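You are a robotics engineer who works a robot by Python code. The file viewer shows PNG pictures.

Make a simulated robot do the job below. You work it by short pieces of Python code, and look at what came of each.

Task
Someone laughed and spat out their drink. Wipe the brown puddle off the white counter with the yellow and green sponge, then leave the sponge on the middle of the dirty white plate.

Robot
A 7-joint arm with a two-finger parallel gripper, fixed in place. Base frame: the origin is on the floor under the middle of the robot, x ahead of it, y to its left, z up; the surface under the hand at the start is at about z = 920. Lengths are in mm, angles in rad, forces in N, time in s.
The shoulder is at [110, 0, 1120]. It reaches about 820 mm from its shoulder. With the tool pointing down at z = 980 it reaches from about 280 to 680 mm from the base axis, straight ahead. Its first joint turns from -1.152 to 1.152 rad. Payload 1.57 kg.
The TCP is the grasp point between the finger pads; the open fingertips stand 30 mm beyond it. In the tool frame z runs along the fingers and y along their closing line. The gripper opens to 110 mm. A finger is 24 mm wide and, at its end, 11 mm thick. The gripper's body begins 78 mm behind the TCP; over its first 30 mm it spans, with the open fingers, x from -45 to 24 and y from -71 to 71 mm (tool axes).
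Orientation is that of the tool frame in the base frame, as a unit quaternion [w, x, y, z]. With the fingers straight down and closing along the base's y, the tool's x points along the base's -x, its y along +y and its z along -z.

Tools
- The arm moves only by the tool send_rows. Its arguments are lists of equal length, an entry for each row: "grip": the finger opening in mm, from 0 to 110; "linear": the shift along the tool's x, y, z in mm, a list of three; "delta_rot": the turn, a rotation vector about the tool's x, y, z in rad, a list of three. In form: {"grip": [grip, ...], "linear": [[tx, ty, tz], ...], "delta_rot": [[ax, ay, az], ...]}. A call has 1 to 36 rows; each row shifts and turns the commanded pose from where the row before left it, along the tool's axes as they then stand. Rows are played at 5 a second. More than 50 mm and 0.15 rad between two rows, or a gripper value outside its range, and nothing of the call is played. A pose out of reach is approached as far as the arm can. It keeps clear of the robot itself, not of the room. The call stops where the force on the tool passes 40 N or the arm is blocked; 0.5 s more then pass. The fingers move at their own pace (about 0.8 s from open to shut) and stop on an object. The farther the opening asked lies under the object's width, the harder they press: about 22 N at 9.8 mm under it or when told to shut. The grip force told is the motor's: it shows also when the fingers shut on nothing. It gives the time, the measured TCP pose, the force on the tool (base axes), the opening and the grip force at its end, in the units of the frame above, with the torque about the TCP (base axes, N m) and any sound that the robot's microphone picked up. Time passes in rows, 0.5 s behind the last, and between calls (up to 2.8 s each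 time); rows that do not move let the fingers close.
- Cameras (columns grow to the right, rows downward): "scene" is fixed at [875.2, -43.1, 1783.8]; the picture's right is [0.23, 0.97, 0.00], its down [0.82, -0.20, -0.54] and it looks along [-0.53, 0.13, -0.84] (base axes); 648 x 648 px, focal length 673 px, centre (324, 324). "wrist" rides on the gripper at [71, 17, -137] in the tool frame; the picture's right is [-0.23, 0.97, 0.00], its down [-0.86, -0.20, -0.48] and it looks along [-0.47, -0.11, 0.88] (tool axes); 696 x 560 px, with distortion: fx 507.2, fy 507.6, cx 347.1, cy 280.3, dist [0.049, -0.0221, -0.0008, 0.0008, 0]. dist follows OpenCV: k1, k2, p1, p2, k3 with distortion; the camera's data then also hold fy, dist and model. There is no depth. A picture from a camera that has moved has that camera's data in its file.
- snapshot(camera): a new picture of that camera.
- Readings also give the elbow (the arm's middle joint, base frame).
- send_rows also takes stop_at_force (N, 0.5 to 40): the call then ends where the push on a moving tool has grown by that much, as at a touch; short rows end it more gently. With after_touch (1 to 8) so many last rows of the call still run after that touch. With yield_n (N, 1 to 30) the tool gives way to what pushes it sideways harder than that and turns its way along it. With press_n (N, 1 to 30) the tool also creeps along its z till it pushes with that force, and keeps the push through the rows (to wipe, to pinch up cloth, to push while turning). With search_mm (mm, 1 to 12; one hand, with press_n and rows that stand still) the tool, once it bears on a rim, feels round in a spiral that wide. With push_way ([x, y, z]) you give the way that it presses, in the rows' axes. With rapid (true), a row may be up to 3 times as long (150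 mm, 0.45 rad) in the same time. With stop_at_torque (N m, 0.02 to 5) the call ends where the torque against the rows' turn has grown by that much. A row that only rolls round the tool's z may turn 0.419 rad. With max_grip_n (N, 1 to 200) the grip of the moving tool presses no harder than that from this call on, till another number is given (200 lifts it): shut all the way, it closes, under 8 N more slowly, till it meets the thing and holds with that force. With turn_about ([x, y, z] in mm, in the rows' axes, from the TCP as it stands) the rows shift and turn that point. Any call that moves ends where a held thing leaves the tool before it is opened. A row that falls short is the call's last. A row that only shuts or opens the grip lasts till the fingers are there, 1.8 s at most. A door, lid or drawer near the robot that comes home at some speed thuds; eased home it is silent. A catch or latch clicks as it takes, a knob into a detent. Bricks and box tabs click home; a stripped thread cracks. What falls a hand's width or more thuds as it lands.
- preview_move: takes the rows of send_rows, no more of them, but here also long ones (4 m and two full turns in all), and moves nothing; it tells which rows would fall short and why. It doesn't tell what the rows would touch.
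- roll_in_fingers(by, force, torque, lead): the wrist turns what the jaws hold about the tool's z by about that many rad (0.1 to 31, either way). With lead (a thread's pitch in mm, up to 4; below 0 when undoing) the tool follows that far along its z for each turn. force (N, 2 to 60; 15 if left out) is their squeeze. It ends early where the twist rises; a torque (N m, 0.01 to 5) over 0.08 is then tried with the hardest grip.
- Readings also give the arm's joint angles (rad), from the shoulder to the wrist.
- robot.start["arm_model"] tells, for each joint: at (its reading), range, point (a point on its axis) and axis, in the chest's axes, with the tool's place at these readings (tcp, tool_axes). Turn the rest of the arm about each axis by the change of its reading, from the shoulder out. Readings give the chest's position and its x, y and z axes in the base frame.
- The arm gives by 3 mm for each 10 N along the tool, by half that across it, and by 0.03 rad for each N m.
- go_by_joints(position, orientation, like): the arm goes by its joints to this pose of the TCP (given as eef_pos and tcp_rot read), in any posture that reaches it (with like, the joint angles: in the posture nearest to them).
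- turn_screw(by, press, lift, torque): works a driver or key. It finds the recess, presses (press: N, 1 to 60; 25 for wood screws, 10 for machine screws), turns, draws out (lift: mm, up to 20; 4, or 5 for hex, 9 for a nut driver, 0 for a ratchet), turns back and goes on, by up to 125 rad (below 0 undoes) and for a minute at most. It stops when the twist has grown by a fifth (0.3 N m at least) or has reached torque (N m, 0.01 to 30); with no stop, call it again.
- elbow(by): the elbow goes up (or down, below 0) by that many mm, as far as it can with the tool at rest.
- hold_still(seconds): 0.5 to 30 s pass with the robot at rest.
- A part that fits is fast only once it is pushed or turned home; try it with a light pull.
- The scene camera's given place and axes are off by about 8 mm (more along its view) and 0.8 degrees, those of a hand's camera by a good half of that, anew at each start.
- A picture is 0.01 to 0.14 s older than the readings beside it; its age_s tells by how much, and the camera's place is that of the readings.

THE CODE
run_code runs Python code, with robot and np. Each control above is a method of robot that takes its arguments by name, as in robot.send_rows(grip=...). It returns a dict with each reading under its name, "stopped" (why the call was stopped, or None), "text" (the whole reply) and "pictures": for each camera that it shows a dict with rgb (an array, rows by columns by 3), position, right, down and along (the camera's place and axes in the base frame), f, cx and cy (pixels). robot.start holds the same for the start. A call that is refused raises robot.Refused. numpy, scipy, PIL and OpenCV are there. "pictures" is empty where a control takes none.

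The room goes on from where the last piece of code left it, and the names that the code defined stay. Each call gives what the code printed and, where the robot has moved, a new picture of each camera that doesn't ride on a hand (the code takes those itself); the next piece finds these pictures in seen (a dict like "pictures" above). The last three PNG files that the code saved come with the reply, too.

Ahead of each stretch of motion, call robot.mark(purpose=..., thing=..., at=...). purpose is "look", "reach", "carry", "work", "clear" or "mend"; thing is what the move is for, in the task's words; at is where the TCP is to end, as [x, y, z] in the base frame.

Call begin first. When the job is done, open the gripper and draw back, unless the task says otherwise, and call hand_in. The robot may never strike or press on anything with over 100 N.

Request:
begin()

```text
The code runs in /workdir/runs/start0.
time: 0.0
eef_pos: [276.6, 349.8, 1201.2]
tcp_rot: [-0.001, 0.001, 1.0, 0.0]
force: [-0.3, -0.6, 0.5]
ft_torque: [-0.01, 0.01, 0.03]
width: 110.2
grasp_force: 0.1
joint angles: [-0.784, 0.374, 0.7, 1.339, -0.237, 1.513, 1.461]
elbow: [198.5, 110.6, 1428.1]
chest position: [110.5, -0.6, 1120.6]
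chest axes: [[1.0, 0.0, 0.0], [0.0, 1.0, 0.0], [0.0, 0.0, 1.0]]
at 0 s; pictures: scene
```

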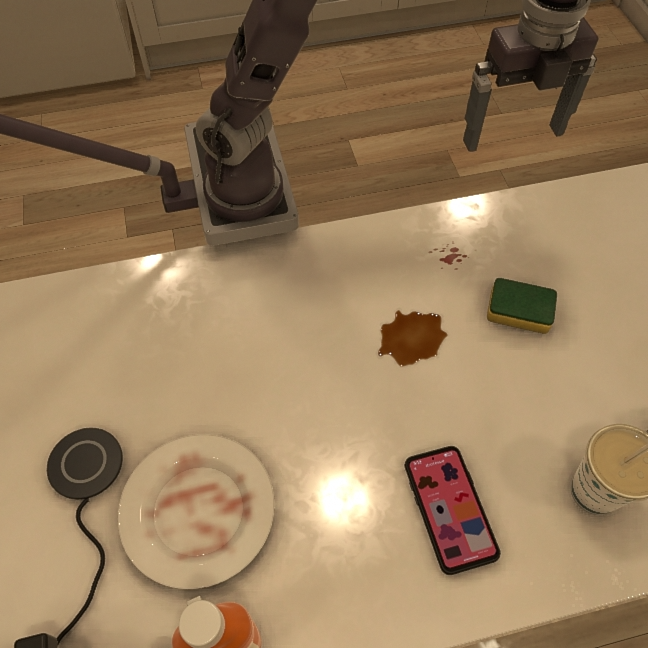

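```python
from PIL import Image
import cv2
print(robot.start.keys())
print({k:v for k,v in robot.start.items() if k not in ('pictures','text')})
s=robot.snapshot(camera="scene")
w=robot.snapshot(camera="wrist")
print(w['text'])
sc=s['pictures']['scene']; wr=w['pictures']['wrist']
print({k:v for k,v in sc.items() if k!='rgb'})
print({k:v for k,v in wr.items() if k!='rgb'})
Image.fromarray(wr['rgb']).save('w0.png')
Image.fromarray(sc['rgb'][220:400,350:590]).resize((1200,900),Image.BICUBIC).save('c0.png')
Image.fromarray(sc['rgb'][400:648,30:300]).resize((1080,992),Image.BICUBIC).save('c1.png')
```

```text
dict_keys(['stopped', 'text', 'time', 'eef_pos', 'tcp_rot', 'force', 'ft_torque', 'width', 'grasp_force', 'joint angles', 'elbow', 'chest position', 'chest axes', 'pictures', 'arm_model'])
{'stopped': None, 'time': 0.0, 'eef_pos': [276.6, 349.8, 1201.2], 'tcp_rot': [-0.001, 0.001, 1.0, 0.0], 'force': [-0.3, -0.6, 0.5], 'ft_torque': [-0.01, 0.01, 0.03], 'width': 110.2, 'grasp_force': 0.1, 'joint angles': [-0.784, 0.374, 0.7, 1.339, -0.237, 1.513, 1.461], 'elbow': [198.5, 110.6, 1428.1], 'chest position': [110.5, -0.6, 1120.6], 'chest axes': [[1.0, 0.0, 0.0], [0.0, 1.0, 0.0], [0.0, 0.0, 1.0]], 'arm_model': {'at': [-0.78295, 0.37333, 0.699, 1.33814, -0.23736, 1.51407, 1.46084], 'range': [[-1.11701, 1.11701], [-1.46608, 2.05949], [-2.56563, 2.56563], [0.03491, 2.56563], [-2.86234, 2.86234], [-2.00713, 2.00713], [-3.00197, 3.00197]], 'point': [[0.0, 0.0, -114.0], [0.0, 0.0, 0.0], [26.1, 26.0, 94.0], [88.3, 112.3, 305.7], [103.3, 190.5, 327.4], [167.6, 349.8, 318.0], [167.6, 349.8, 254.0]], 'axis': [[0.0, 0.0, -1.0], [-0.7054, 0.7088, 0.0], [0.2585, 0.2572, 0.9312], [-0.9647, 0.1199, 0.2346], [0.1095, 0.9924, -0.0569], [-0.994, 0.1097, -0.0001], [0.0001, -0.0002, -1.0]], 'slides':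 [False, False, False, False, False, False, False], 'tcp': [167.6, 349.7, 81.0], 'tool_axes': [[-1.0, 0.0, -0.0001], [0.0, 1.0, -0.0002], [0.0001, -0.0002, -1.0]]}}
taken
{'position': array([ 875.2,  -43.1, 1783.8]), 'right': array([0.2326, 0.9726, 0.    ]), 'down': array([ 0.816 , -0.1952, -0.5441]), 'along': array([-0.5291,  0.1266, -0.839 ]), 'f': 673.2, 'cx': 324.0, 'cy': 324.0, 'age_s': 0.052}
{'position': array([ 205.4,  366. , 1337.2]), 'right': array([ 2.283e-01,  9.735e-01, -1.000e-04]), 'down': array([ 0.8539, -0.2002,  0.4803]), 'along': array([ 0.4677, -0.1097, -0.8771]), 'f': 507.2, 'cx': 347.1, 'cy': 280.3, 'fy': 507.6, 'dist': array([ 0.049 , -0.0221, -0.0008,  0.0008,  0.    ]), 'model': 'radial', 'age_s': 0.05}
at 0 s; pictures: w0.png, c0.png, c1.png
```

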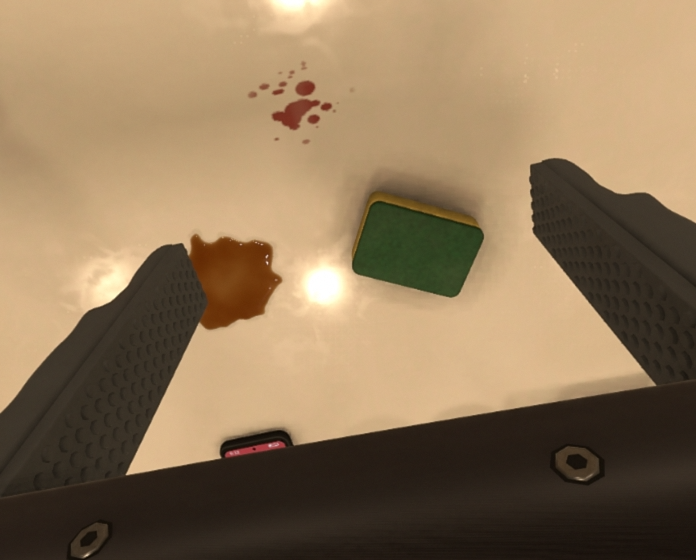

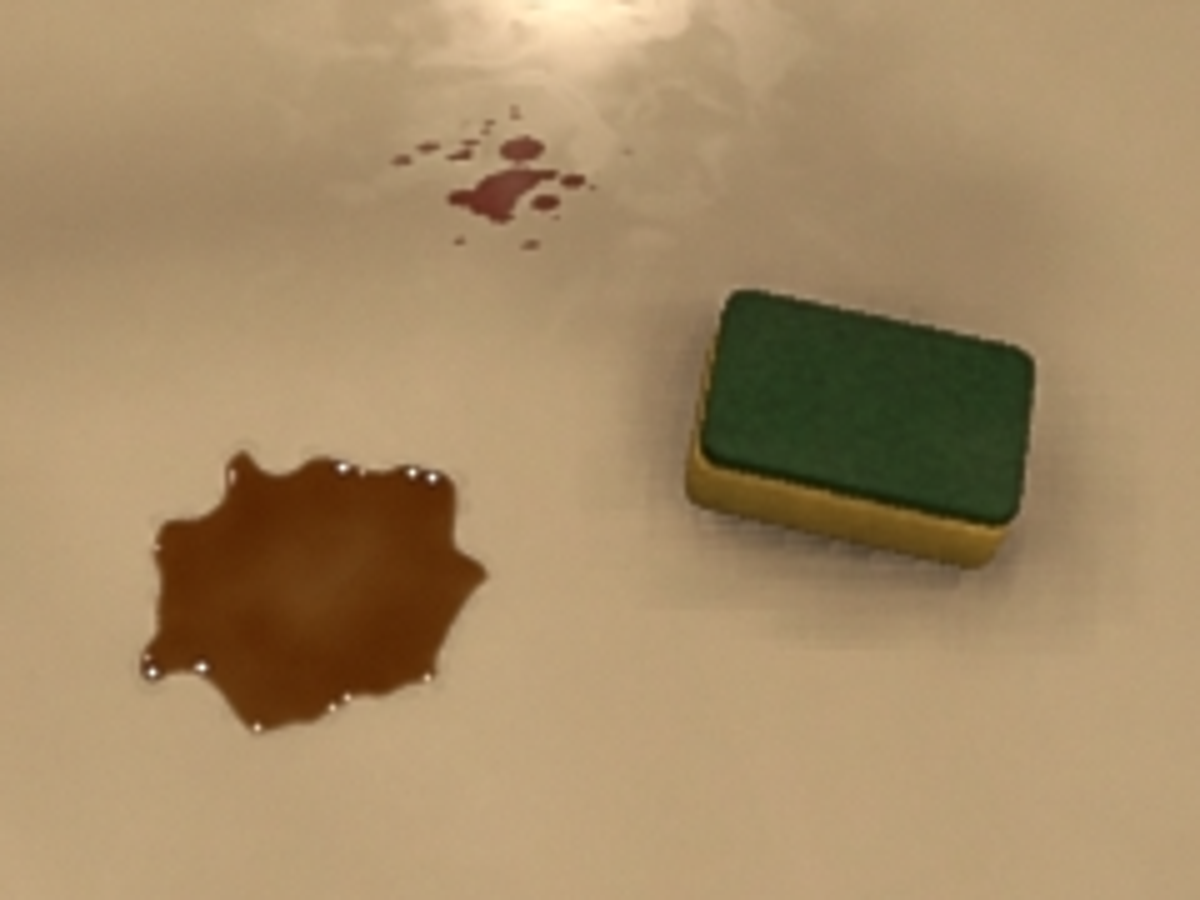

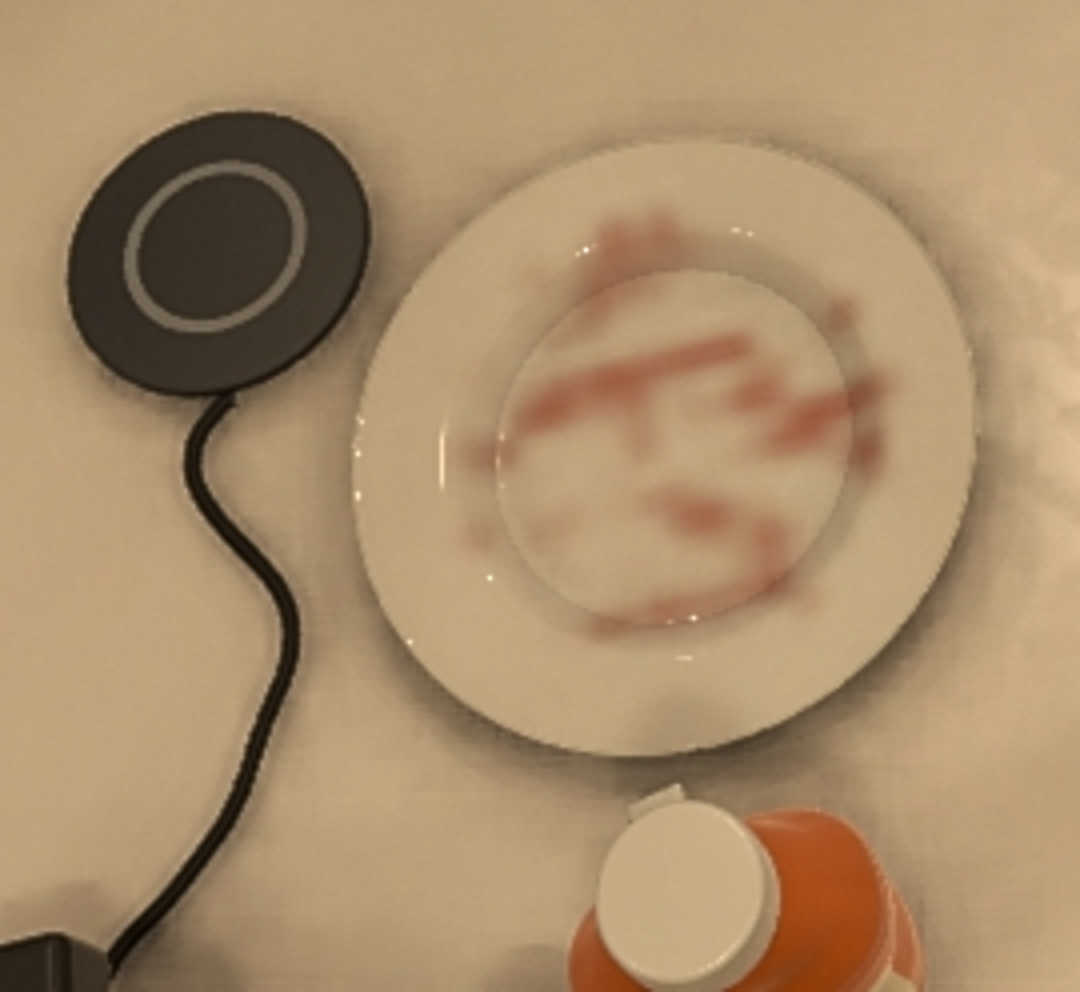

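```python
from scipy.spatial.transform import Rotation as Rot
def ray(c,u,v):
    if 'dist' in c:
        K=np.array([[c['f'],0,c['cx']],[0,c['fy'],c['cy']],[0,0,1]])
        x,y=cv2.undistortPoints(np.array([[[u,v]]],float),K,np.array(c['dist']))[0,0]
    else:
        x,y=(u-c['cx'])/c['f'],(v-c['cy'])/c['f']
    d=c['along']+x*c['right']+y*c['down']
    return np.array(c['position']),d/np.linalg.norm(d)
def onz(c,u,v,z):
    o,d=ray(c,u,v); return o+d*(z-o[2])/d[2]
def proj(c,P):
    P=np.atleast_2d(P)-c['position']
    X=np.stack([P@c['right'],P@c['down'],P@c['along']],1)
    K=np.array([[c['f'],0,c['cx']],[0,c.get('fy',c['f']),c['cy']],[0,0,1]])
    return cv2.projectPoints(X,np.zeros(3),np.zeros(3),K,np.array(c.get('dist',np.zeros(5))))[0][:,0]
def tri(*obs):
    A=np.zeros((3,3));b=np.zeros(3);rs=[]
    for c,u,v in obs:
        o,d=ray(c,u,v);M=np.eye(3)-np.outer(d,d);A+=M;b+=M@o;rs.append((o,M))
    p=np.linalg.solve(A,b)
    return p.round(1),[round(float(np.linalg.norm(M@(p-o))),1) for o,M in rs]
def c0(u,v): return (sc,350+(u+.5)/5-.5,220+(v+.5)/5-.5)
print('red blob',tri(c0(522,149),(wr,305,88)))
print('red blob2',tri(c0(545,202),(wr,314,119)))
print('puddle tip',tri(c0(487,574),(wr,282,280)))
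print('puddle tip2',tri(c0(243,452),(wr,194,234)))
print('puddle tip3',tri(c0(257,731),(wr,210,329)))
Image.fromarray(wr['rgb'][160:340,330:510]).resize((1080,1080),Image.BICUBIC).save('c0.png')
def greenmask(c):
    a=c['rgb'].astype(int); return ((a[...,1]>a[...,0]+3)&(a[...,1]>a[...,2]+8)).astype(np.uint8)
def biggest(m):
    cs,_=cv2.findContours(m,cv2.RETR_EXTERNAL,cv2.CHAIN_APPROX_NONE)
    return max(cs,key=cv2.contourArea)[:,0]
for c in (sc,wr):
    ct=biggest(greenmask(c))
    for z in (945,950,955):
        P=np.array([onz(c,u,v,z) for u,v in ct])
        print(z,cv2.minAreaRect(P[:,:2].astype(np.float32)))
def brown(c):
    a=c['rgb'].astype(float); return ((a[...,2]<0.3*a[...,0])&(a[...,1]<0.62*a[...,0])&(a[...,0]>60)).astype(np.uint8)
m=brown(sc); m[:290]=0;m[390:]=0
ct=biggest(m); PUD=np.array([onz(sc,u,v,920) for u,v in ct]); print(PUD.min(0),PUD.max(0),PUD.mean(0))
def c1(u,v): return (sc,30+(u+.5)/4-.5,400+(v+.5)/4-.5)
for nm,pts,z in (('rim',[(352,480),(690,140),(978,410),(640,757),(420,270),(900,630),(420,655),(900,225)],940),('well',[(498,460),(690,270),(851,430),(660,624),(560,325),(790,570),(540,570),(810,320)],926)):
    P=np.array([onz(*c1(*p),z) for p in pts])
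    A=np.c_[2*P[:,:2],np.ones(len(P))];x=np.linalg.lstsq(A,(P[:,:2]**2).sum(1),rcond=None)[0]
    print(nm,x[:2],np.sqrt(x[2]+x[0]**2+x[1]**2))
print('red',[onz(*c0(*p),920).round() for p in [(400,160),(515,110),(630,152),(530,245),(460,241)]])
print('phone',[onz(sc,*p,928).round() for p in [(405,457),(455,446),(500,560),(447,575)]])
print('cap',[onz(sc,200,623,z).round() for z in (1050,1100,1150)])
print('cup',onz(sc,600,500,920),onz(sc,625,460,1030))
print('edge',onz(sc,0,283,920),onz(sc,640,165,920))
```

```text
red blob (array([252.9, 322. , 939.7]), [1.0, 1.0])
red blob2 (array([275.3, 322.3, 939.7]), [1.5, 1.5])
puddle tip (array([403.4, 258.4, 939.1]), [1.4, 1.4])
puddle tip2 (array([344.3, 199.8, 939.3]), [0.2, 0.2])
puddle tip3 (array([438.6, 176.9, 938.5]), [1.7, 1.7])
945 ((375.512451171875, 387.80950927734375), (92.56791687011719, 65.50733947753906), 61.3154411315918)
950 ((378.4910583496094, 385.24090576171875), (92.01615142822266, 65.11681365966797), 61.31550216674805)
955 ((381.4696350097656, 382.67230224609375), (91.46434783935547, 64.72636413574219), 61.31545639038086)
945 ((400.55084228515625, 380.861083984375), (99.0240478515625, 68.12495422363281), 60.87086486816406)
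950 ((398.06292724609375, 380.67156982421875), (97.76161193847656, 67.25643157958984), 60.87083435058594)
955 ((395.5751037597656, 380.4821472167969), (96.49916076660156, 66.38790130615234), 60.87083435058594)
[333.78046257 156.78874444 920.        ] [426.92035906 263.04611256 920.        ] [382.02877375 210.17470483 920.        ]
rim [ 574.06290291 -138.04133467] 98.89635351714244
well [ 573.99648082 -137.1139963 ] 56.9664791550233
red [array([233., 289., 920.]), array([221., 333., 920.]), array([247., 364., 920.]), array([276., 319., 920.]), array([269., 297., 920.])]
phone [array([568., 142., 928.]), array([569., 213., 928.]), array([724., 217., 928.]), array([725., 147., 928.])]
cap [array([ 733., -138., 1050.]), array([ 743., -131., 1100.]), array([ 752., -125., 1150.])]
cup [681.1760567  374.44377446 920.        ] [ 668.46183121  371.59112618 1030.        ]
edge [ 134.79557813 -396.40509043  920.        ] [130.35983538 721.91825135 920.        ]
at 0 s; pictures: c0.png
```

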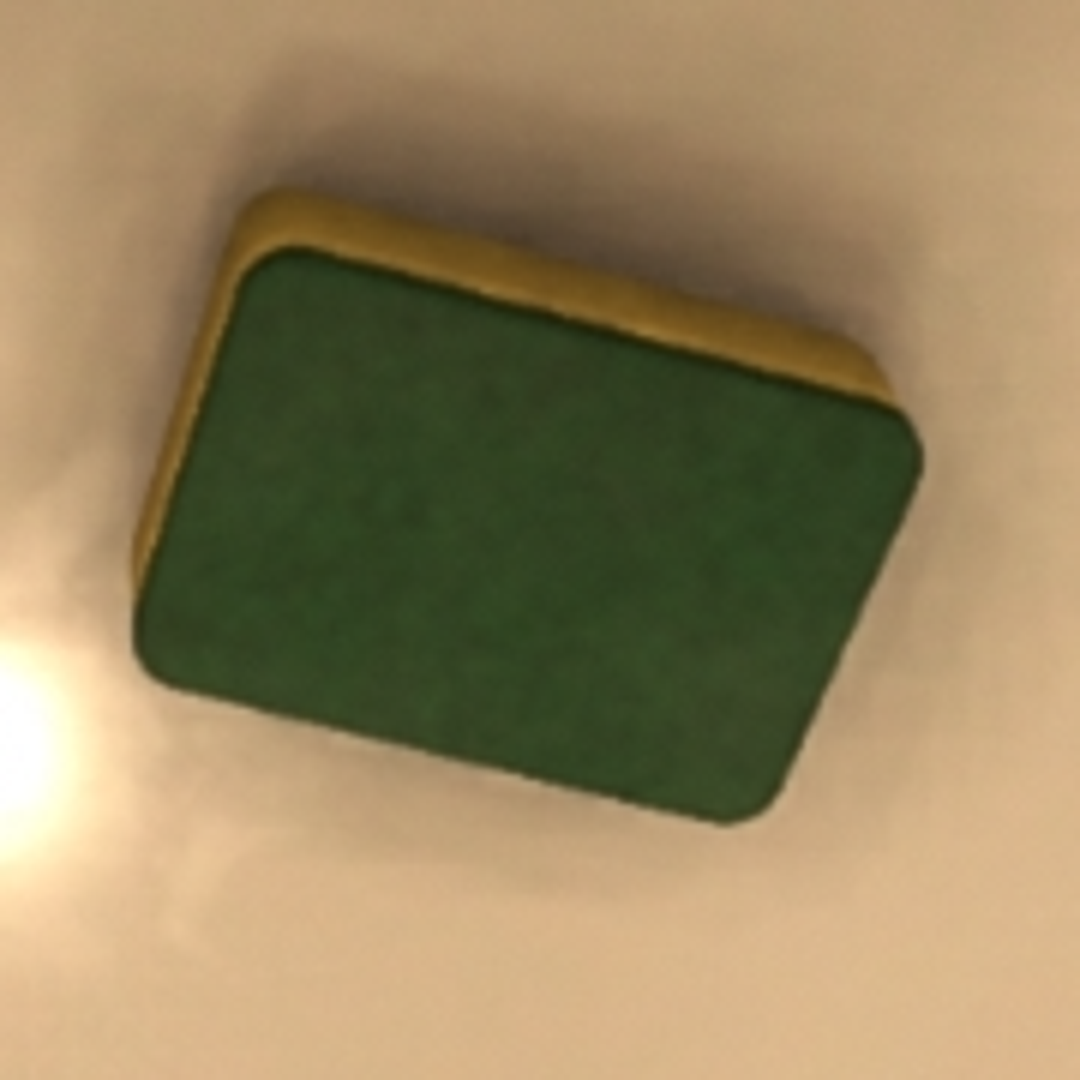

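```python
def Rq(q): return Rot.from_quat([q[1],q[2],q[3],q[0]])
R0=Rot.from_matrix(np.array([[-1,0,0],[0,1,0],[0,0,-1]]).T)
def Ryaw(deg): return Rot.from_euler('z',deg,degrees=True)*R0
last=robot.start
def rows_from(p,R,poses):
    lin=[];dr=[]
    for q,S in poses:
        lin.append([float(x) for x in R.inv().apply(np.array(q)-p)])
        dr.append([float(x) for x in (R.inv()*S).as_rotvec()])
        p,R=np.array(q,float),S
    return lin,dr
def cur(): return np.array(last['eef_pos'],float),Rq(last['tcp_rot'])
def ease(n):
    t=np.arange(1,n+1)/n; return 0.5-0.5*np.cos(np.pi*t)
def bez(cp,s):
    cp=[np.array(c,float) for c in cp]
    while len(cp)>1: cp=[a*(1-s)+b*s for a,b in zip(cp[:-1],cp[1:])]
    return cp[0]
def curve(cps,R1,n):
    p,R=cur(); rv=(R.inv()*R1).as_rotvec()
    return [(bez([p]+list(cps),s),R*Rot.from_rotvec(rv*s)) for s in ease(n)]
def send(poses,grip,preview=False,**kw):
    global last
    p,R=cur(); lin,dr=rows_from(p,R,poses)
    g=[float(x) for x in (grip if hasattr(grip,'__len__') else [grip]*len(lin))]
    if preview:
        print('max',np.linalg.norm(lin,axis=1).max(),np.linalg.norm(dr,axis=1).max())
        r=robot.preview_move(grip=g,linear=lin,delta_rot=dr); print(r['text']); return r
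    last=robot.send_rows(grip=g,linear=lin,delta_rot=dr,**kw); print(last['text']); return last
tgt=[390,381,1035]
ps=curve([[370,376,1150],tgt],Ryaw(61),13)
send(ps,np.linspace(110,96,13),preview=True)
robot.mark(purpose="reach",thing="yellow and green sponge",at=tgt)
send(ps,np.linspace(110,96,13))
w1=robot.snapshot(camera="wrist")['pictures']['wrist']
Image.fromarray(w1['rgb']).save('w1.png')
```

```text
max 24.542002202381052 0.1285707557758087
every row is in reach
time: 3.6
eef_pos: [391.3, 380.6, 1035.9]
tcp_rot: [0.001, -0.508, 0.861, -0.003]
force: [-0.3, -0.1, -0.4]
ft_torque: [0.03, 0.0, -0.01]
width: 96.1
grasp_force: 0.1
joint angles: [-0.602, 0.775, 0.782, 1.433, -0.571, 1.169, 0.398]
elbow: [304.4, 159.8, 1347.0]
joints allow a turn about the tool's z of: [2.967, -3.84]
chest position: [110.5, -0.6, 1120.6]
chest axes: [[1.0, 0.0, 0.0], [0.0, 1.0, 0.0], [0.0, 0.0, 1.0]]
at 4 s; pictures: scene, w1.png
```

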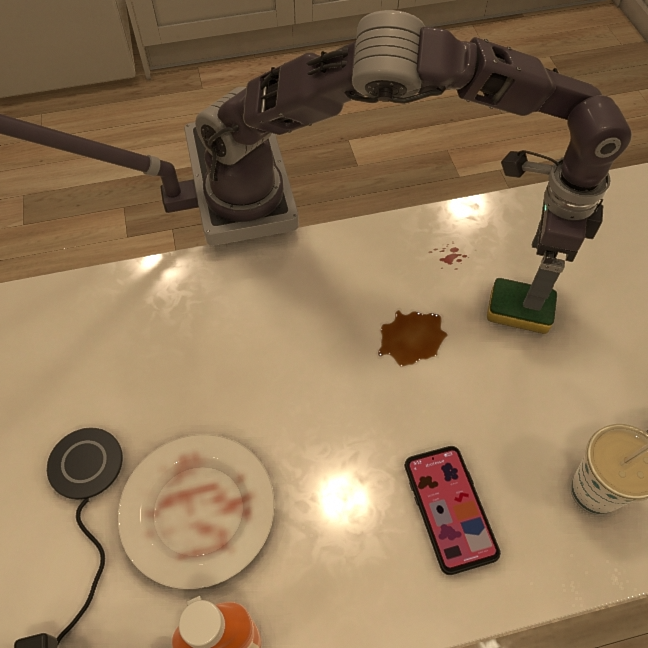

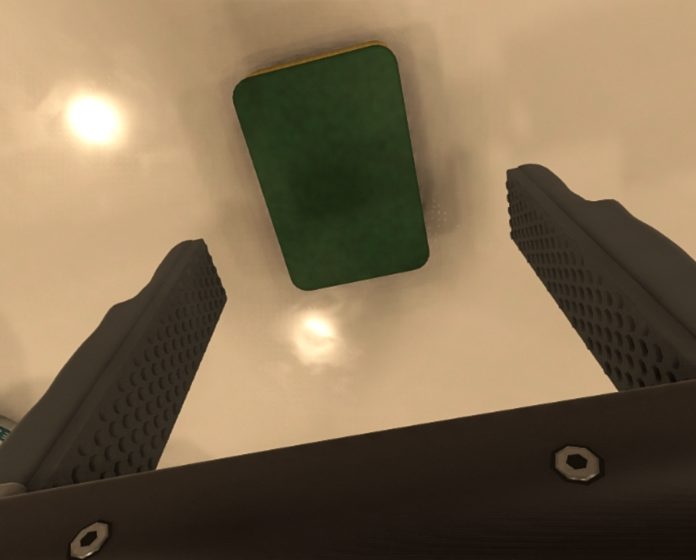

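```python
def gm2(c):
    a=c['rgb'].astype(int); return cv2.morphologyEx(((a[...,1]>a[...,0]+2)&(a[...,1]>a[...,2]+8)).astype(np.uint8),cv2.MORPH_OPEN,np.ones((3,3)))
for z in (945,950,955,960,965,970):
  for c in (wr,w1):
    ct=biggest(gm2(c))
    P=np.array([onz(c,u,v,z) for u,v in ct])
    r=cv2.minAreaRect(P[:,:2].astype(np.float32))
    print(z,np.round(r[0],1),np.round(r[1],1),round(r[2],1))
# fingertips as a check on the wrist camera
p,R=cur()
for sy in (-1,1):
    for sx in (-1,1):
        print(sy,sx,proj(w1,p+R.apply([sx*12,sy*48,30])).round(1))
im=w1['rgb'].copy()
Image.fromarray(im[120:330,160:580]).resize((1260,630),Image.BICUBIC).save('c0.png')
s1=seen['scene']
Image.fromarray(s1['rgb'][220:360,470:610]).resize((980,980),Image.BICUBIC).save('c1.png')
for sy in (-1,1):
    for sx in (-1,1):
        print('scene',sy,sx,((proj(s1,p+R.apply([sx*12,sy*59,30]))-[470,220]+.5)*7).round(1))
```

```text
945 [400.5 380.9] [99.1 68.1] 60.9
945 [396.1 376.9] [104.   70.7] 61.2
950 [398.1 380.7] [97.9 67.3] 60.9
950 [394.9 375.7] [101.7  69.2] 61.2
955 [395.6 380.5] [96.6 66.4] 60.9
955 [393.8 374.6] [99.5 67.6] 61.2
960 [393.1 380.3] [95.3 65.5] 60.9
960 [392.6 373.5] [97.2 66.1] 61.2
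965 [390.6 380.1] [94.1 64.7] 60.9
965 [391.5 372.4] [94.9 64.5] 61.2
970 [388.1 379.9] [92.8 63.8] 60.9
970 [390.3 371.3] [92.6 63. ] 61.2
-1 -1 [[234.2 289.6]]
-1 1 [[211.8 232.4]]
1 -1 [[490.  236.7]]
1 1 [[483.5 172.2]]
scene -1 -1 [[478.9 711.4]]
scene -1 1 [[356.5 684.2]]
scene 1 -1 [[534.1 261.1]]
scene 1 1 [[419.2 237.3]]
at 4 s; pictures: c0.png, c1.png
```

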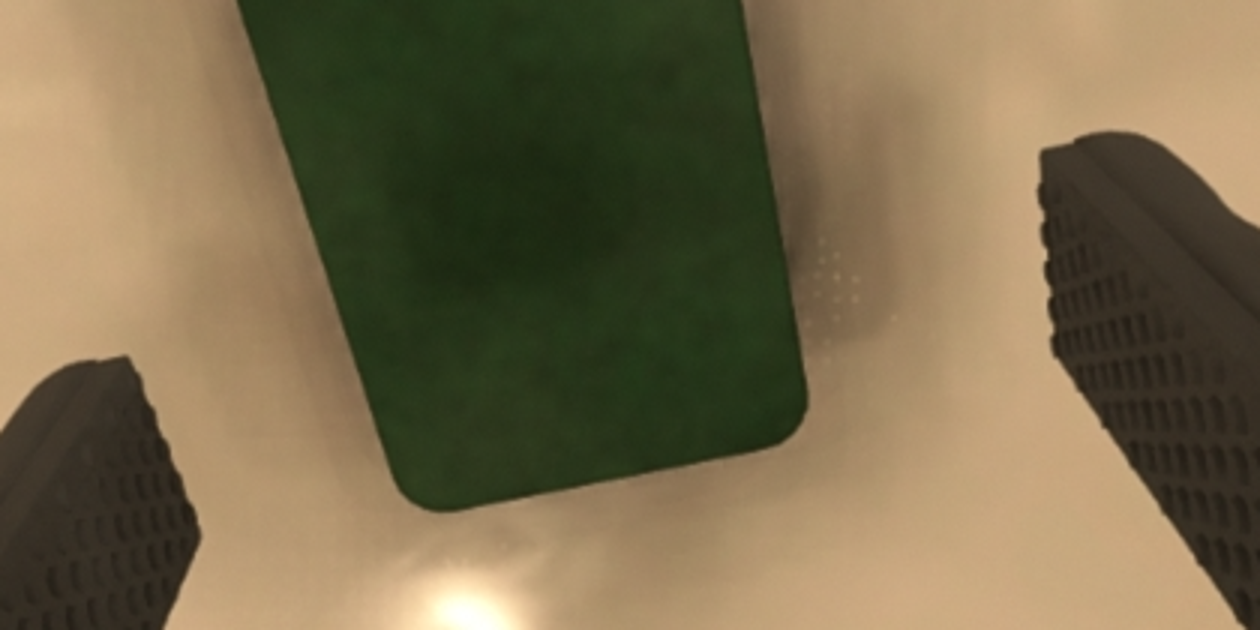

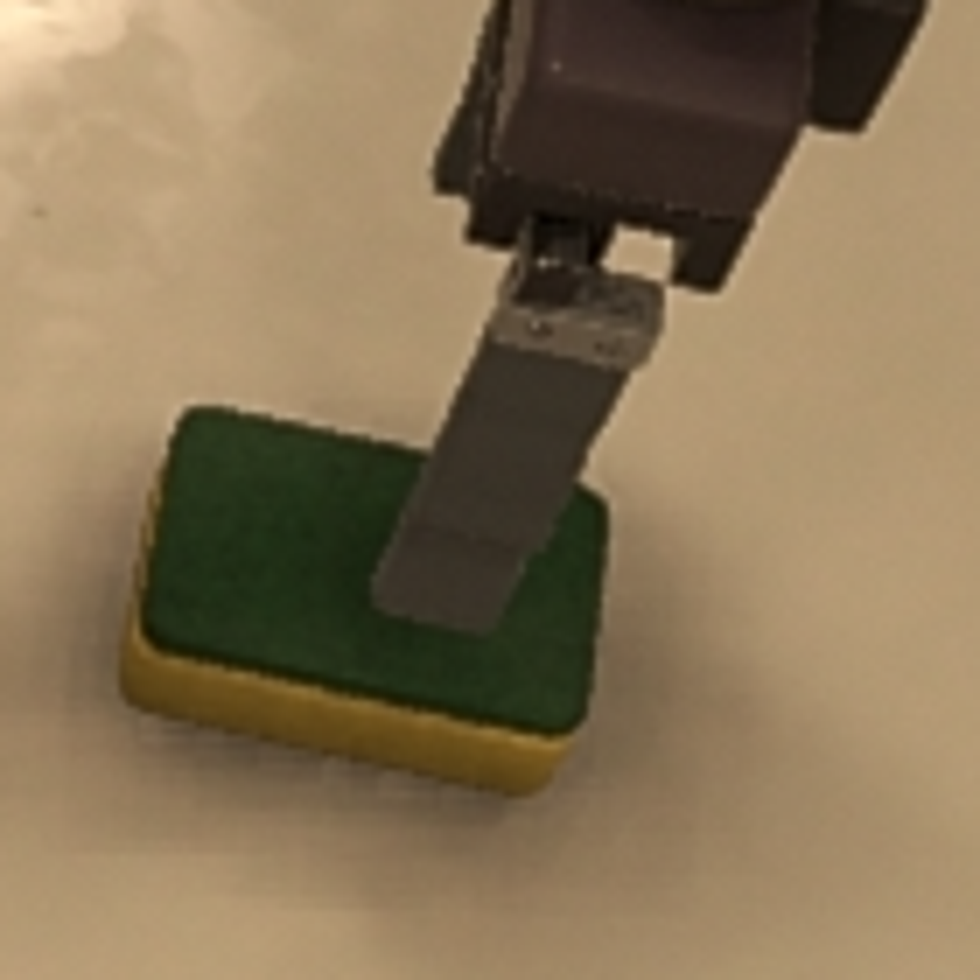

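```python
def crop(c,x0,y0,w,h,k,gain=1.0):
    a=np.clip(c['rgb'][y0:y0+h,x0:x0+w].astype(float)*gain,0,255).astype(np.uint8)
    return np.array(Image.fromarray(a).resize((w*k,h*k),Image.BICUBIC))
A=np.vstack([np.hstack([crop(wr,140,225,100,100,6,2),crop(wr,500,150,100,100,6,2)]),np.hstack([crop(w1,160,225,100,100,6,2),crop(w1,480,150,100,100,6,2)])])
Image.fromarray(A).save('c0.png')
Image.fromarray(crop(sc,450,0,170,170,6,1.6)).save('c1.png')
p0=np.array(robot.start['eef_pos']);Rs=Rq(robot.start['tcp_rot'])
for sy in (-66,-55,55,66):
    for sx in (-1,1):
        print('scene',sy,sx,((proj(sc,p0+Rs.apply([sx*12,sy,30]))-[450,0]+.5)*6).round(1))
```

```text
scene -66 -1 [[ 93.4 970.6]]
scene -66 1 [[ 55.7 894.5]]
scene -55 -1 [[141.9 962.2]]
scene -55 1 [[103.6 886.4]]
scene 55 -1 [[618.6 880.1]]
scene 55 1 [[574.1 806.5]]
scene 66 -1 [[665.4 872. ]]
scene 66 1 [[620.4 798.7]]
at 4 s; pictures: c0.png, c1.png
```

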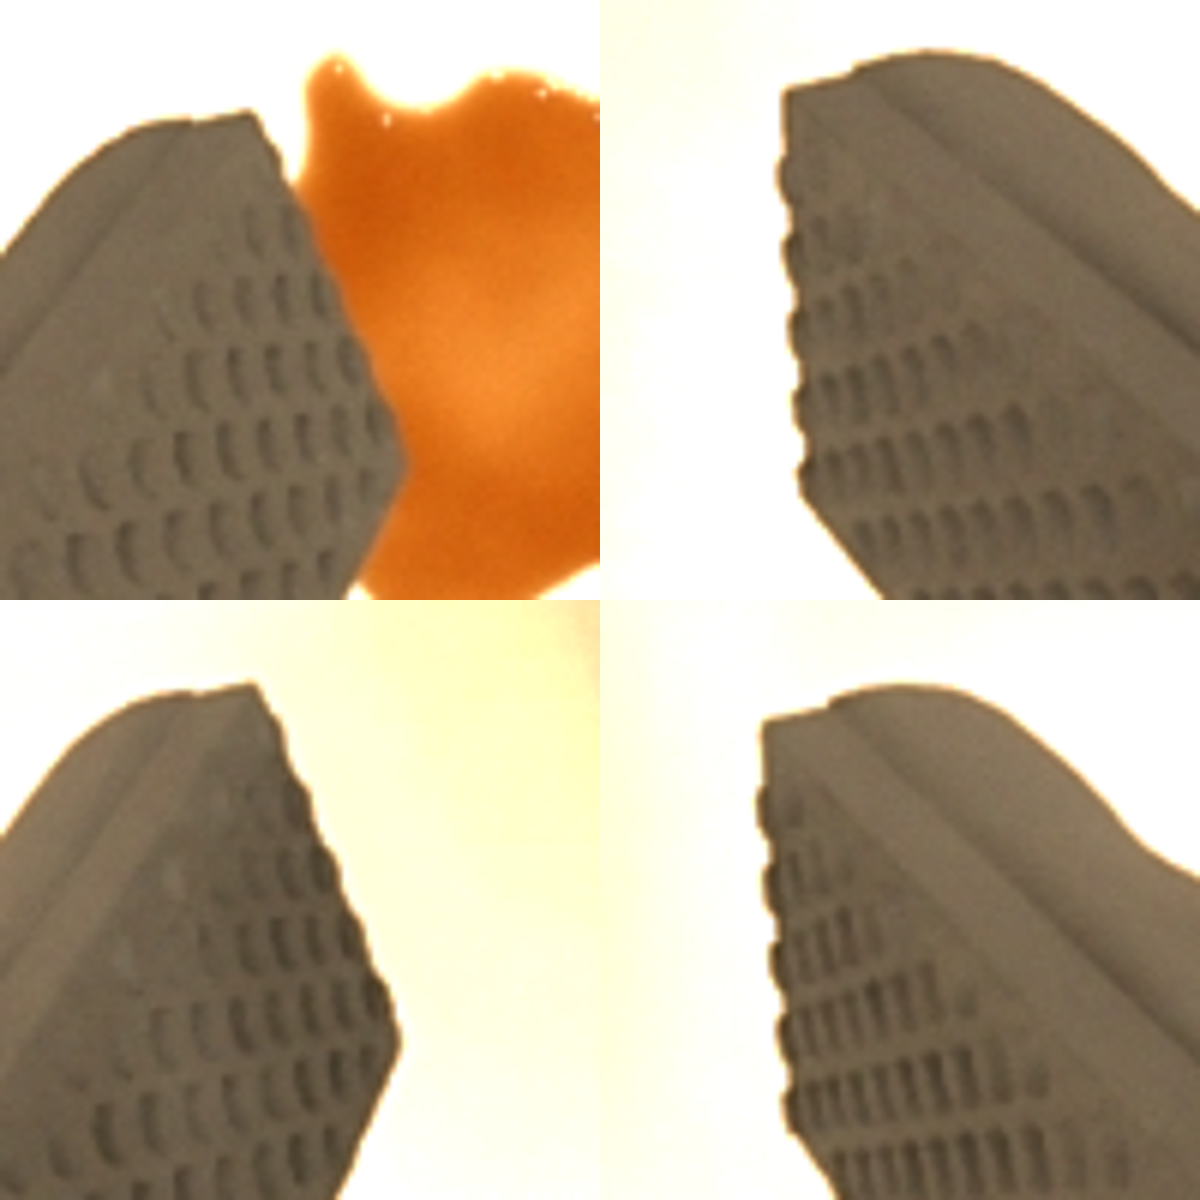

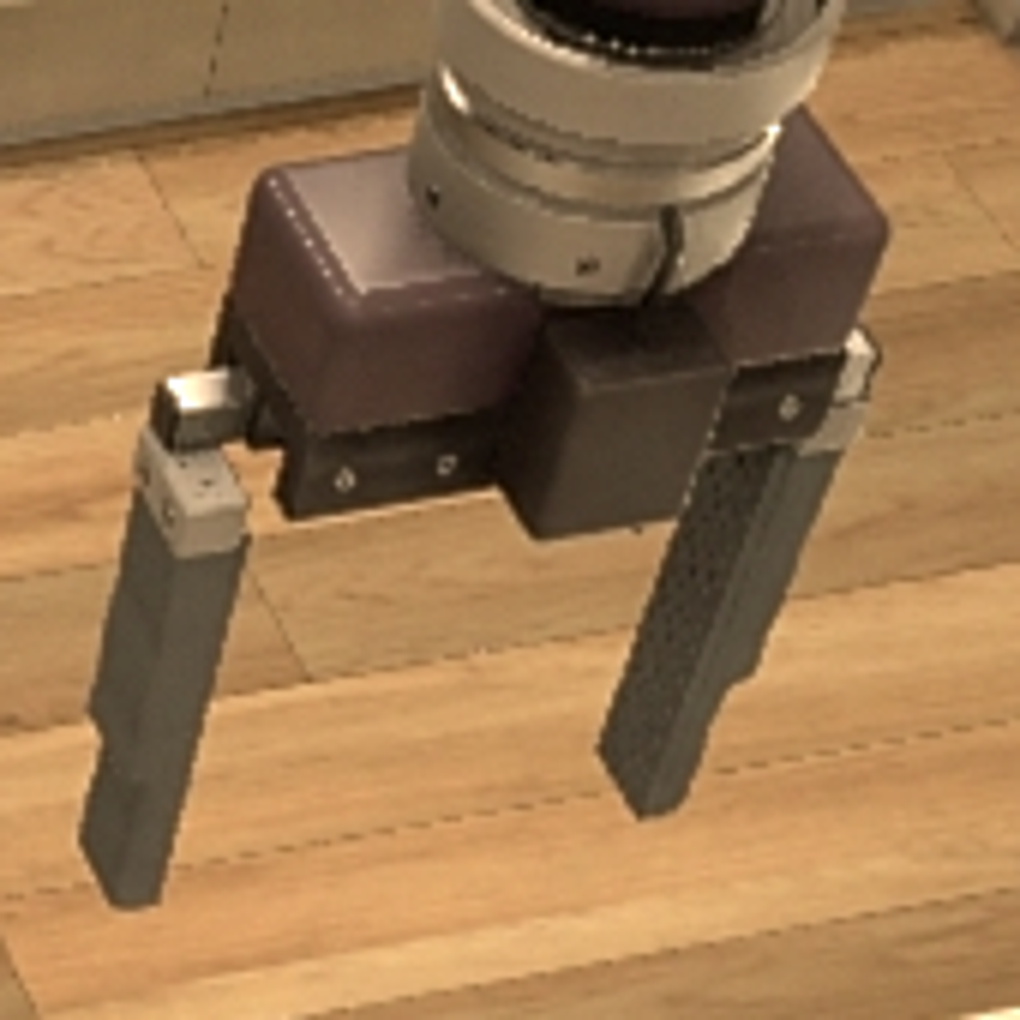

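```python
from scipy.optimize import least_squares
def px(x0,y0,k,u,v): return np.array([x0+(u+.5)/k-.5,y0+(v+.5)/k-.5])
def adj(c,e):
    M=np.stack([c['right'],c['down'],c['along']],1); d=dict(c)
    d['position']=c['position']+M@e[:3]
    M2=M@Rot.from_rotvec(e[3:]).as_matrix()
    d['right'],d['down'],d['along']=M2.T
    return d
p1,R1=cur()
wt=[(wr,p0,Rs,110.2,[(1,-1,px(140,225,6,252,110)),(-1,-1,px(140,225,6,410,465)),(1,1,px(500,150,6,183,90)),(-1,1,px(500,150,6,200,492))]),
    (w1,p1,R1,96.1,[(1,-1,px(160,225,6,256,83)),(-1,-1,px(160,225,6,402,445)),(1,1,px(480,150,6,162,121)),(-1,1,px(480,150,6,188,528))])]
st=[(p0,Rs,-1,-55.1,px(450,0,6,160,905)),(p0,Rs,-1,55.1,px(450,0,6,640,820)),(p0,Rs,1,55.1,px(450,0,6,597,750)),
    (p1,R1,-1,-56,px(470,220,7,492,632)),(p1,R1,1,-56,px(470,220,7,372,608))]
flat=[(c0(522,149)[1:],(305,88)),(c0(545,202)[1:],(314,119)),(c0(487,574)[1:],(282,280)),(c0(243,452)[1:],(195.5,233.5)),(c0(257,731)[1:],(210,329))]
cts=[biggest(gm2(c)).astype(float) for c in (sc,wr,w1)]
def onzs(c,uv,z):
    uv=np.array(uv,float).reshape(-1,1,2)
    K=np.array([[c['f'],0,c['cx']],[0,c.get('fy',c['f']),c['cy']],[0,0,1]])
    xy=cv2.undistortPoints(uv,K,np.array(c.get('dist',np.zeros(5))))[:,0]
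    d=c['along']+xy[:,:1]*c['right']+xy[:,1:]*c['down']
    return c['position']+d*((z-c['position'][2])/d[:,2:])
def res(x,free):
    es,ew=x[:6],x[6:12]; zc,zt,cx,cy,th,L,W,rc,tz,tw,tg=x[12:]
    r=list(es/np.array([5,5,8,.009,.009,.009]))+list(ew/np.array([3,3,5,.005,.005,.005]))
    r+=[(tz-30)/(20 if free else 1),(tw-12)/1,(tg)/(3 if free else 1)]
    S=adj(sc,es)
    for c,p,R,wd,ob in wt:
        C=adj(c,ew)
        for sx,sy,uv in ob: r+=list((proj(C,p+R.apply([sx*tw,sy*(wd/2+tg),tz]))[0]-uv)/1.0)
    for p,R,sx,y,uv in st: r+=list((proj(S,p+R.apply([sx*tw,y+np.sign(y)*tg,tz]))[0]-uv)/1.0)
    W0=adj(wr,ew)
    for a,b in flat: r+=list((onzs(S,a,zc)-onzs(W0,b,zc))[0,:2]/1.2)
    for c,ct,sg,off in ((S,cts[0],1.5,0.0),(W0,cts[1],.7,0.4),(adj(w1,ew),cts[2],.4,0.2)):
        P=onzs(c,ct[::max(1,len(ct)//24)],zt)[:,:2]-[cx,cy]
        q=np.abs(np.c_[P@[np.cos(th),np.sin(th)],P@[-np.sin(th),np.cos(th)]])-[L/2-rc,W/2-rc]
        d=np.linalg.norm(np.maximum(q,0),axis=1)+np.minimum(q.max(1),0)-rc+off
        r+=list(d/sg/1.5)
    return np.array(r)
for free in (0,1):
    x0=np.r_[np.zeros(12),925,958,392,376,1.065,95,65,8,30,12,0]
    o=least_squares(res,x0,args=(free,),x_scale=np.r_[[5]*3,[.01]*3,[5]*3,[.01]*3,5,5,5,5,.01,5,5,5,5,1,1])
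    np.set_printoptions(suppress=True,precision=3,linewidth=160)
    print(o.cost,o.x); print(np.sqrt(np.diag(np.linalg.inv(o.jac.T@o.jac)))[12:]); print(o.fun[:51].round(1))
    if free: XF=o.x
    else: X0=o.x
```

```text
34.6085870518499 [ -6.364   1.614  -5.641  -0.013   0.002  -0.001  -0.884  -3.516  14.406  -0.009  -0.007   0.005 924.956 953.193 396.572 374.612   1.057  93.9    63.903
   8.069  29.366  11.549   0.93 ]
[1.801 1.574 0.303 0.337 0.006 0.691 0.493 0.856 0.968 0.143 0.381]
[-1.3  0.3 -0.7 -1.4  0.3 -0.1 -0.3 -1.2  2.9 -1.8 -1.5  1.1 -0.6 -0.5  0.9 -1.5  1.  -1.8  0.2 -1.9  0.2 -0.3  2.   1.4 -0.6  1.6 -1.9  0.4 -0.8  1.8 -0.7
 -0.9 -0.3 -0.3  0.  -0.2 -0.1 -0.4  0.   0.1 -0.3 -0.5 -0.2 -0.9 -0.7 -0.3  0.4  1.1 -0.   0.  -0.3]
31.21203861515356 [ -6.466  -0.412 -10.942  -0.01    0.003  -0.001  -0.864   0.644   6.611  -0.01   -0.007   0.005 934.608 962.657 396.426 374.554   1.057  93.679  63.761
   8.055  20.476  11.553   0.936]
[4.342 4.195 0.308 0.341 0.006 0.722 0.513 0.855 3.787 0.146 0.411]
[-1.3 -0.1 -1.4 -1.1  0.3 -0.1 -0.3  0.2  1.3 -2.  -1.5  1.  -0.5 -0.4  0.3 -1.6  1.  -1.8  0.3 -1.9  0.3 -0.3  2.1  1.4 -0.7  1.6 -2.   0.4 -0.8  1.9 -0.7
 -1.  -0.6 -0.3 -0.1 -0.2 -0.3 -0.3  0.2  0.1 -0.1 -0.6 -0.1 -1.  -0.6 -0.2  0.3  1.1  0.   0.2 -0.3]
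at 4 s; pictures: none, as the robot has not moved
```

```python
ES,EW=X0[:6],X0[6:12]; ZC=925
tgt=[396.3,374.6,966]
robot.mark(purpose="reach",thing="yellow and green sponge",at=tgt)
ps=curve([[396.3,374.6,1005],tgt],Ryaw(60.6),7)
g=list(np.linspace(96,84,7))
ps+= [ps[-1]]*4; g+=[70,54,54,54]
send(ps,g)
w2=robot.snapshot(camera="wrist")['pictures']['wrist']
Image.fromarray(w2['rgb']).save('w1.png')
s2=robot.snapshot(camera="scene")['pictures']['scene']
Image.fromarray(crop(s2,460,230,130,130,7,1.3)).save('c1.png')
```

```text
time: 6.8
eef_pos: [395.9, 375.5, 964.6]
tcp_rot: [-0.001, -0.505, 0.863, 0.003]
force: [0.6, 0.0, 1.0]
mean force: [-0.37, -0.26, 1.22]
ft_torque: [0.02, 0.0, 0.01]
width: 55.7
grasp_force: 3.8
joint angles: [-0.586, 0.869, 0.731, 1.564, -0.66, 0.969, 0.464]
elbow: [325.8, 161.6, 1322.3]
joints allow a turn about the tool's z of: [3.142, -3.84]
chest position: [110.5, -0.6, 1120.6]
chest axes: [[1.0, 0.0, 0.0], [0.0, 1.0, 0.0], [0.0, 0.0, 1.0]]
at 7 s; pictures: scene, w1.png, c1.png
```

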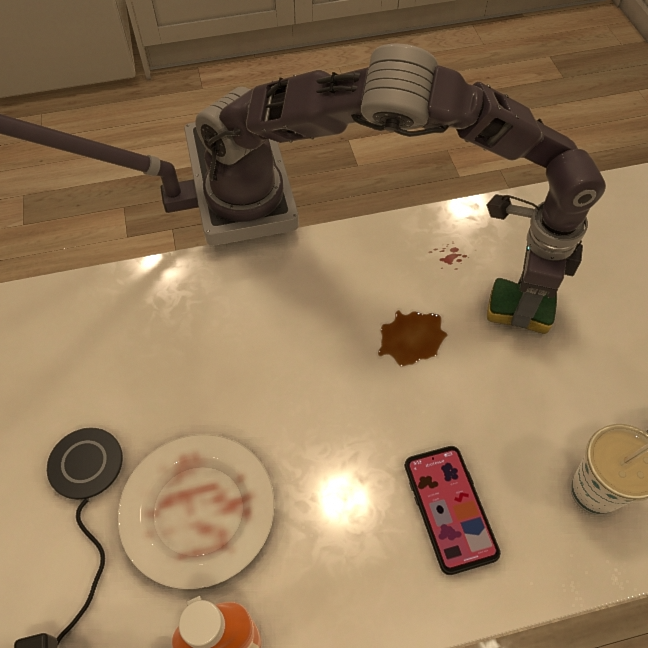

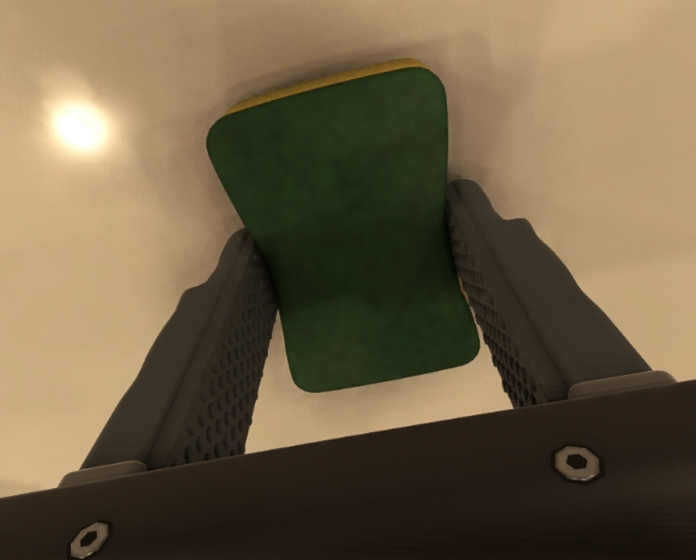

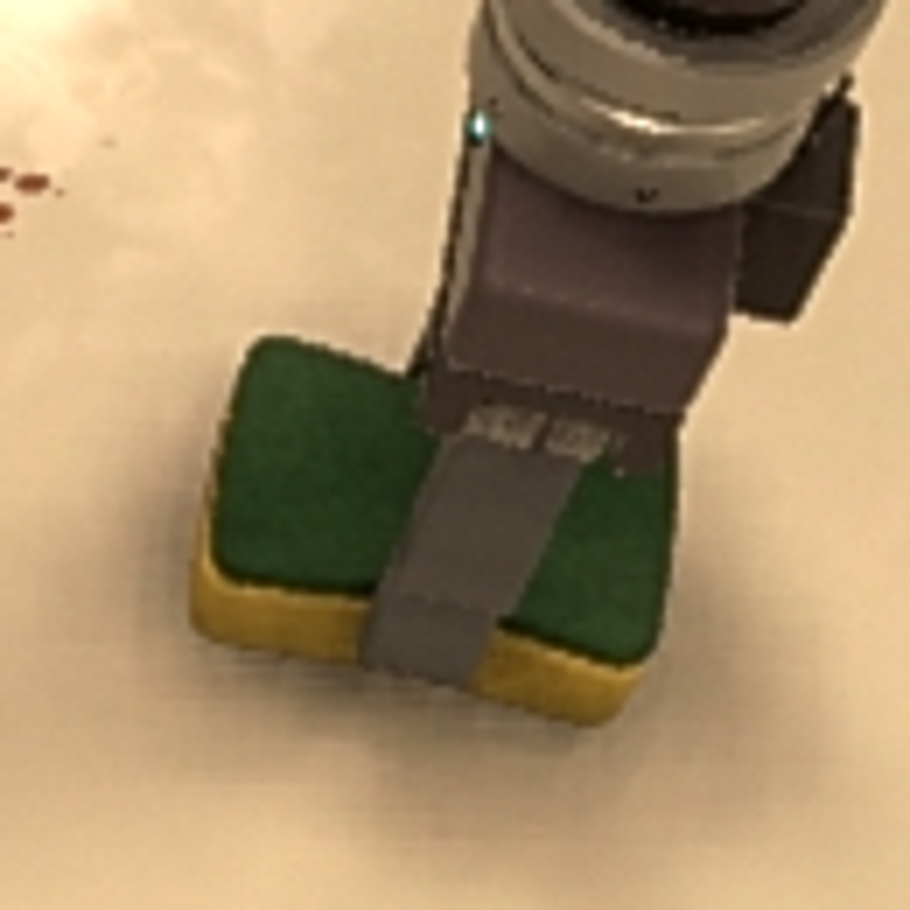

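```python
S=adj(sc,ES)
m=brown(sc); m[:290]=0;m[390:]=0
PUD=onzs(S,biggest(m),ZC)[:,:2]; print(PUD.min(0),PUD.max(0),PUD.mean(0))
for a in range(0,180,15):
    d=PUD@[np.cos(np.radians(a)),np.sin(np.radians(a))]; print(a,round(np.ptp(d),1),round((d.max()+d.min())/2,1))
def topview(c,x0=200,x1=620,y0=20,y1=460,k=2,z=None):
    xs,ys=np.meshgrid(np.arange(x0,x1,1/k),np.arange(y0,y1,1/k),indexing='ij')
    uv=proj(c,np.c_[xs.ravel(),ys.ravel(),np.full(xs.size,z or ZC)].astype(float)).reshape(*xs.shape,2).astype(np.float32)
    im=cv2.remap(c['rgb'],uv[...,0],uv[...,1],cv2.INTER_CUBIC)
    for x in range(-1000,1000,50):
        if x0<=x<x1: cv2.putText(im,str(x),(0,int((x-x0)*k)+4),0,.4,(0,0,255)); cv2.line(im,(28,int((x-x0)*k)),(40,int((x-x0)*k)),(0,0,255))
        if y0<=x<y1: cv2.putText(im,str(x),(int((x-y0)*k)-10,12),0,.4,(0,0,255)); cv2.line(im,(int((x-y0)*k),14),(int((x-y0)*k),26),(0,0,255))
    return im
Image.fromarray(topview(S)).save('c0.png')
for nm,pts,z in (('rim',[(352,480),(690,140),(978,410),(640,757),(420,270),(900,630),(420,655),(900,225)],945),('well',[(498,460),(690,270),(851,430),(660,624),(560,325),(790,570),(540,570),(810,320)],931)):
    P=onzs(S,[c1(*p)[1:] for p in pts],z)
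    A=np.c_[2*P[:,:2],np.ones(len(P))];x=np.linalg.lstsq(A,(P[:,:2]**2).sum(1),rcond=None)[0]
    print(nm,x[:2],np.sqrt(x[2]+x[0]**2+x[1]**2))
```

```text
[353.34  147.484] [444.951 252.629] [400.787 200.34 ]
0 91.6 399.1
15 90.5 436.9
30 88.5 447.5
45 88.9 424.4
60 94.0 375.4
75 98.3 299.4
90 105.1 200.1
105 111.9 90.6
120 111.4 -25.2
135 105.0 -140.2
150 98.5 -249.1
165 92.7 -337.3
rim [ 589.893 -145.145] 98.1122440111799
well [ 589.892 -144.232] 56.51093247758947
at 7 s; pictures: c0.png
```

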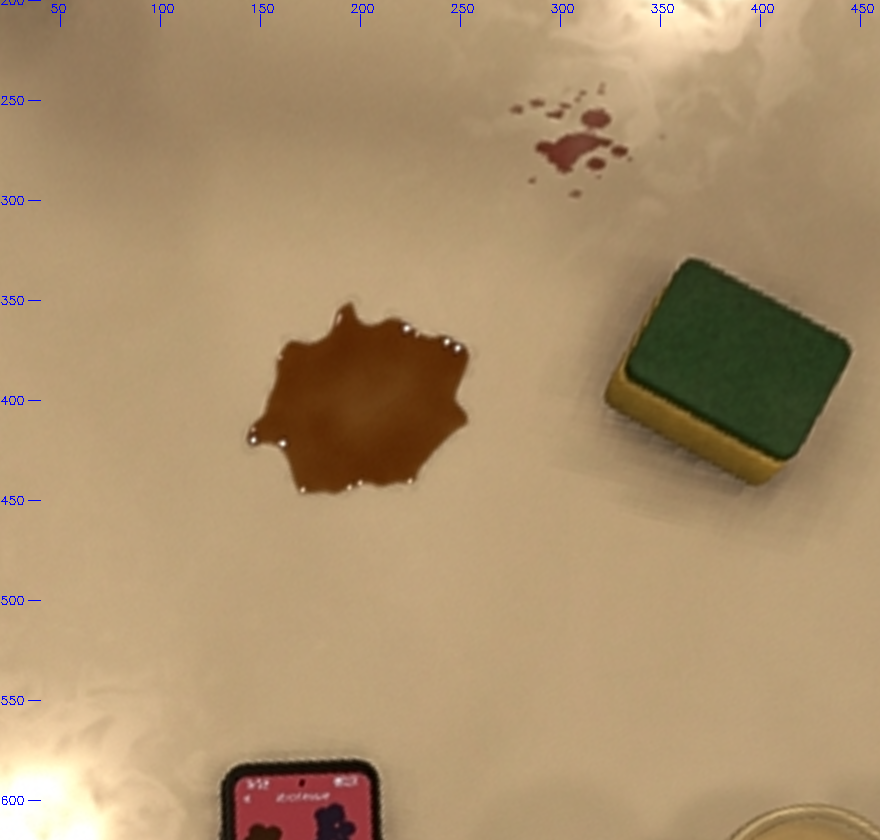

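```python
G=40
tgt=[386,293,966]
robot.mark(purpose="carry",thing="yellow and green sponge",at=tgt)
p,R=cur()
ps=[(p,R)]*2
n=13
for s in ease(n):
    pos=bez([p,p+[0,0,38],[386,293,1003],tgt],s)
    a=np.clip((s-0.04)/0.92,0,1)
    ps.append((pos,Ryaw(60.6*(1-a))))
send(ps,G,preview=True)
send(ps,G)
w3=robot.snapshot(camera="wrist")['pictures']['wrist']
Image.fromarray(w3['rgb']).save('w1.png')
s3=robot.snapshot(camera="scene")['pictures']['scene']
Image.fromarray(crop(s3,370,240,160,140,6,1.3)).save('c1.png')
```

```text
max 14.951556049533716 0.13857388430072723
every row is in reach
time: 10.7
eef_pos: [386.1, 294.1, 968.2]
tcp_rot: [0.003, -0.001, 1.0, 0.0]
force: [0.6, -0.4, 1.5]
ft_torque: [0.01, -0.03, -0.01]
width: 42.8
grasp_force: 7.5
joint angles: [-0.616, 0.646, 0.45, 1.885, -0.422, 0.703, 1.312]
elbow: [281.1, 139.5, 1372.8]
joints allow a turn about the tool's z of: [2.269, -5.061]
chest position: [110.5, -0.6, 1120.6]
chest axes: [[1.0, 0.0, 0.0], [0.0, 1.0, 0.0], [0.0, 0.0, 1.0]]
at 11 s; pictures: scene, w1.png, c1.png
```

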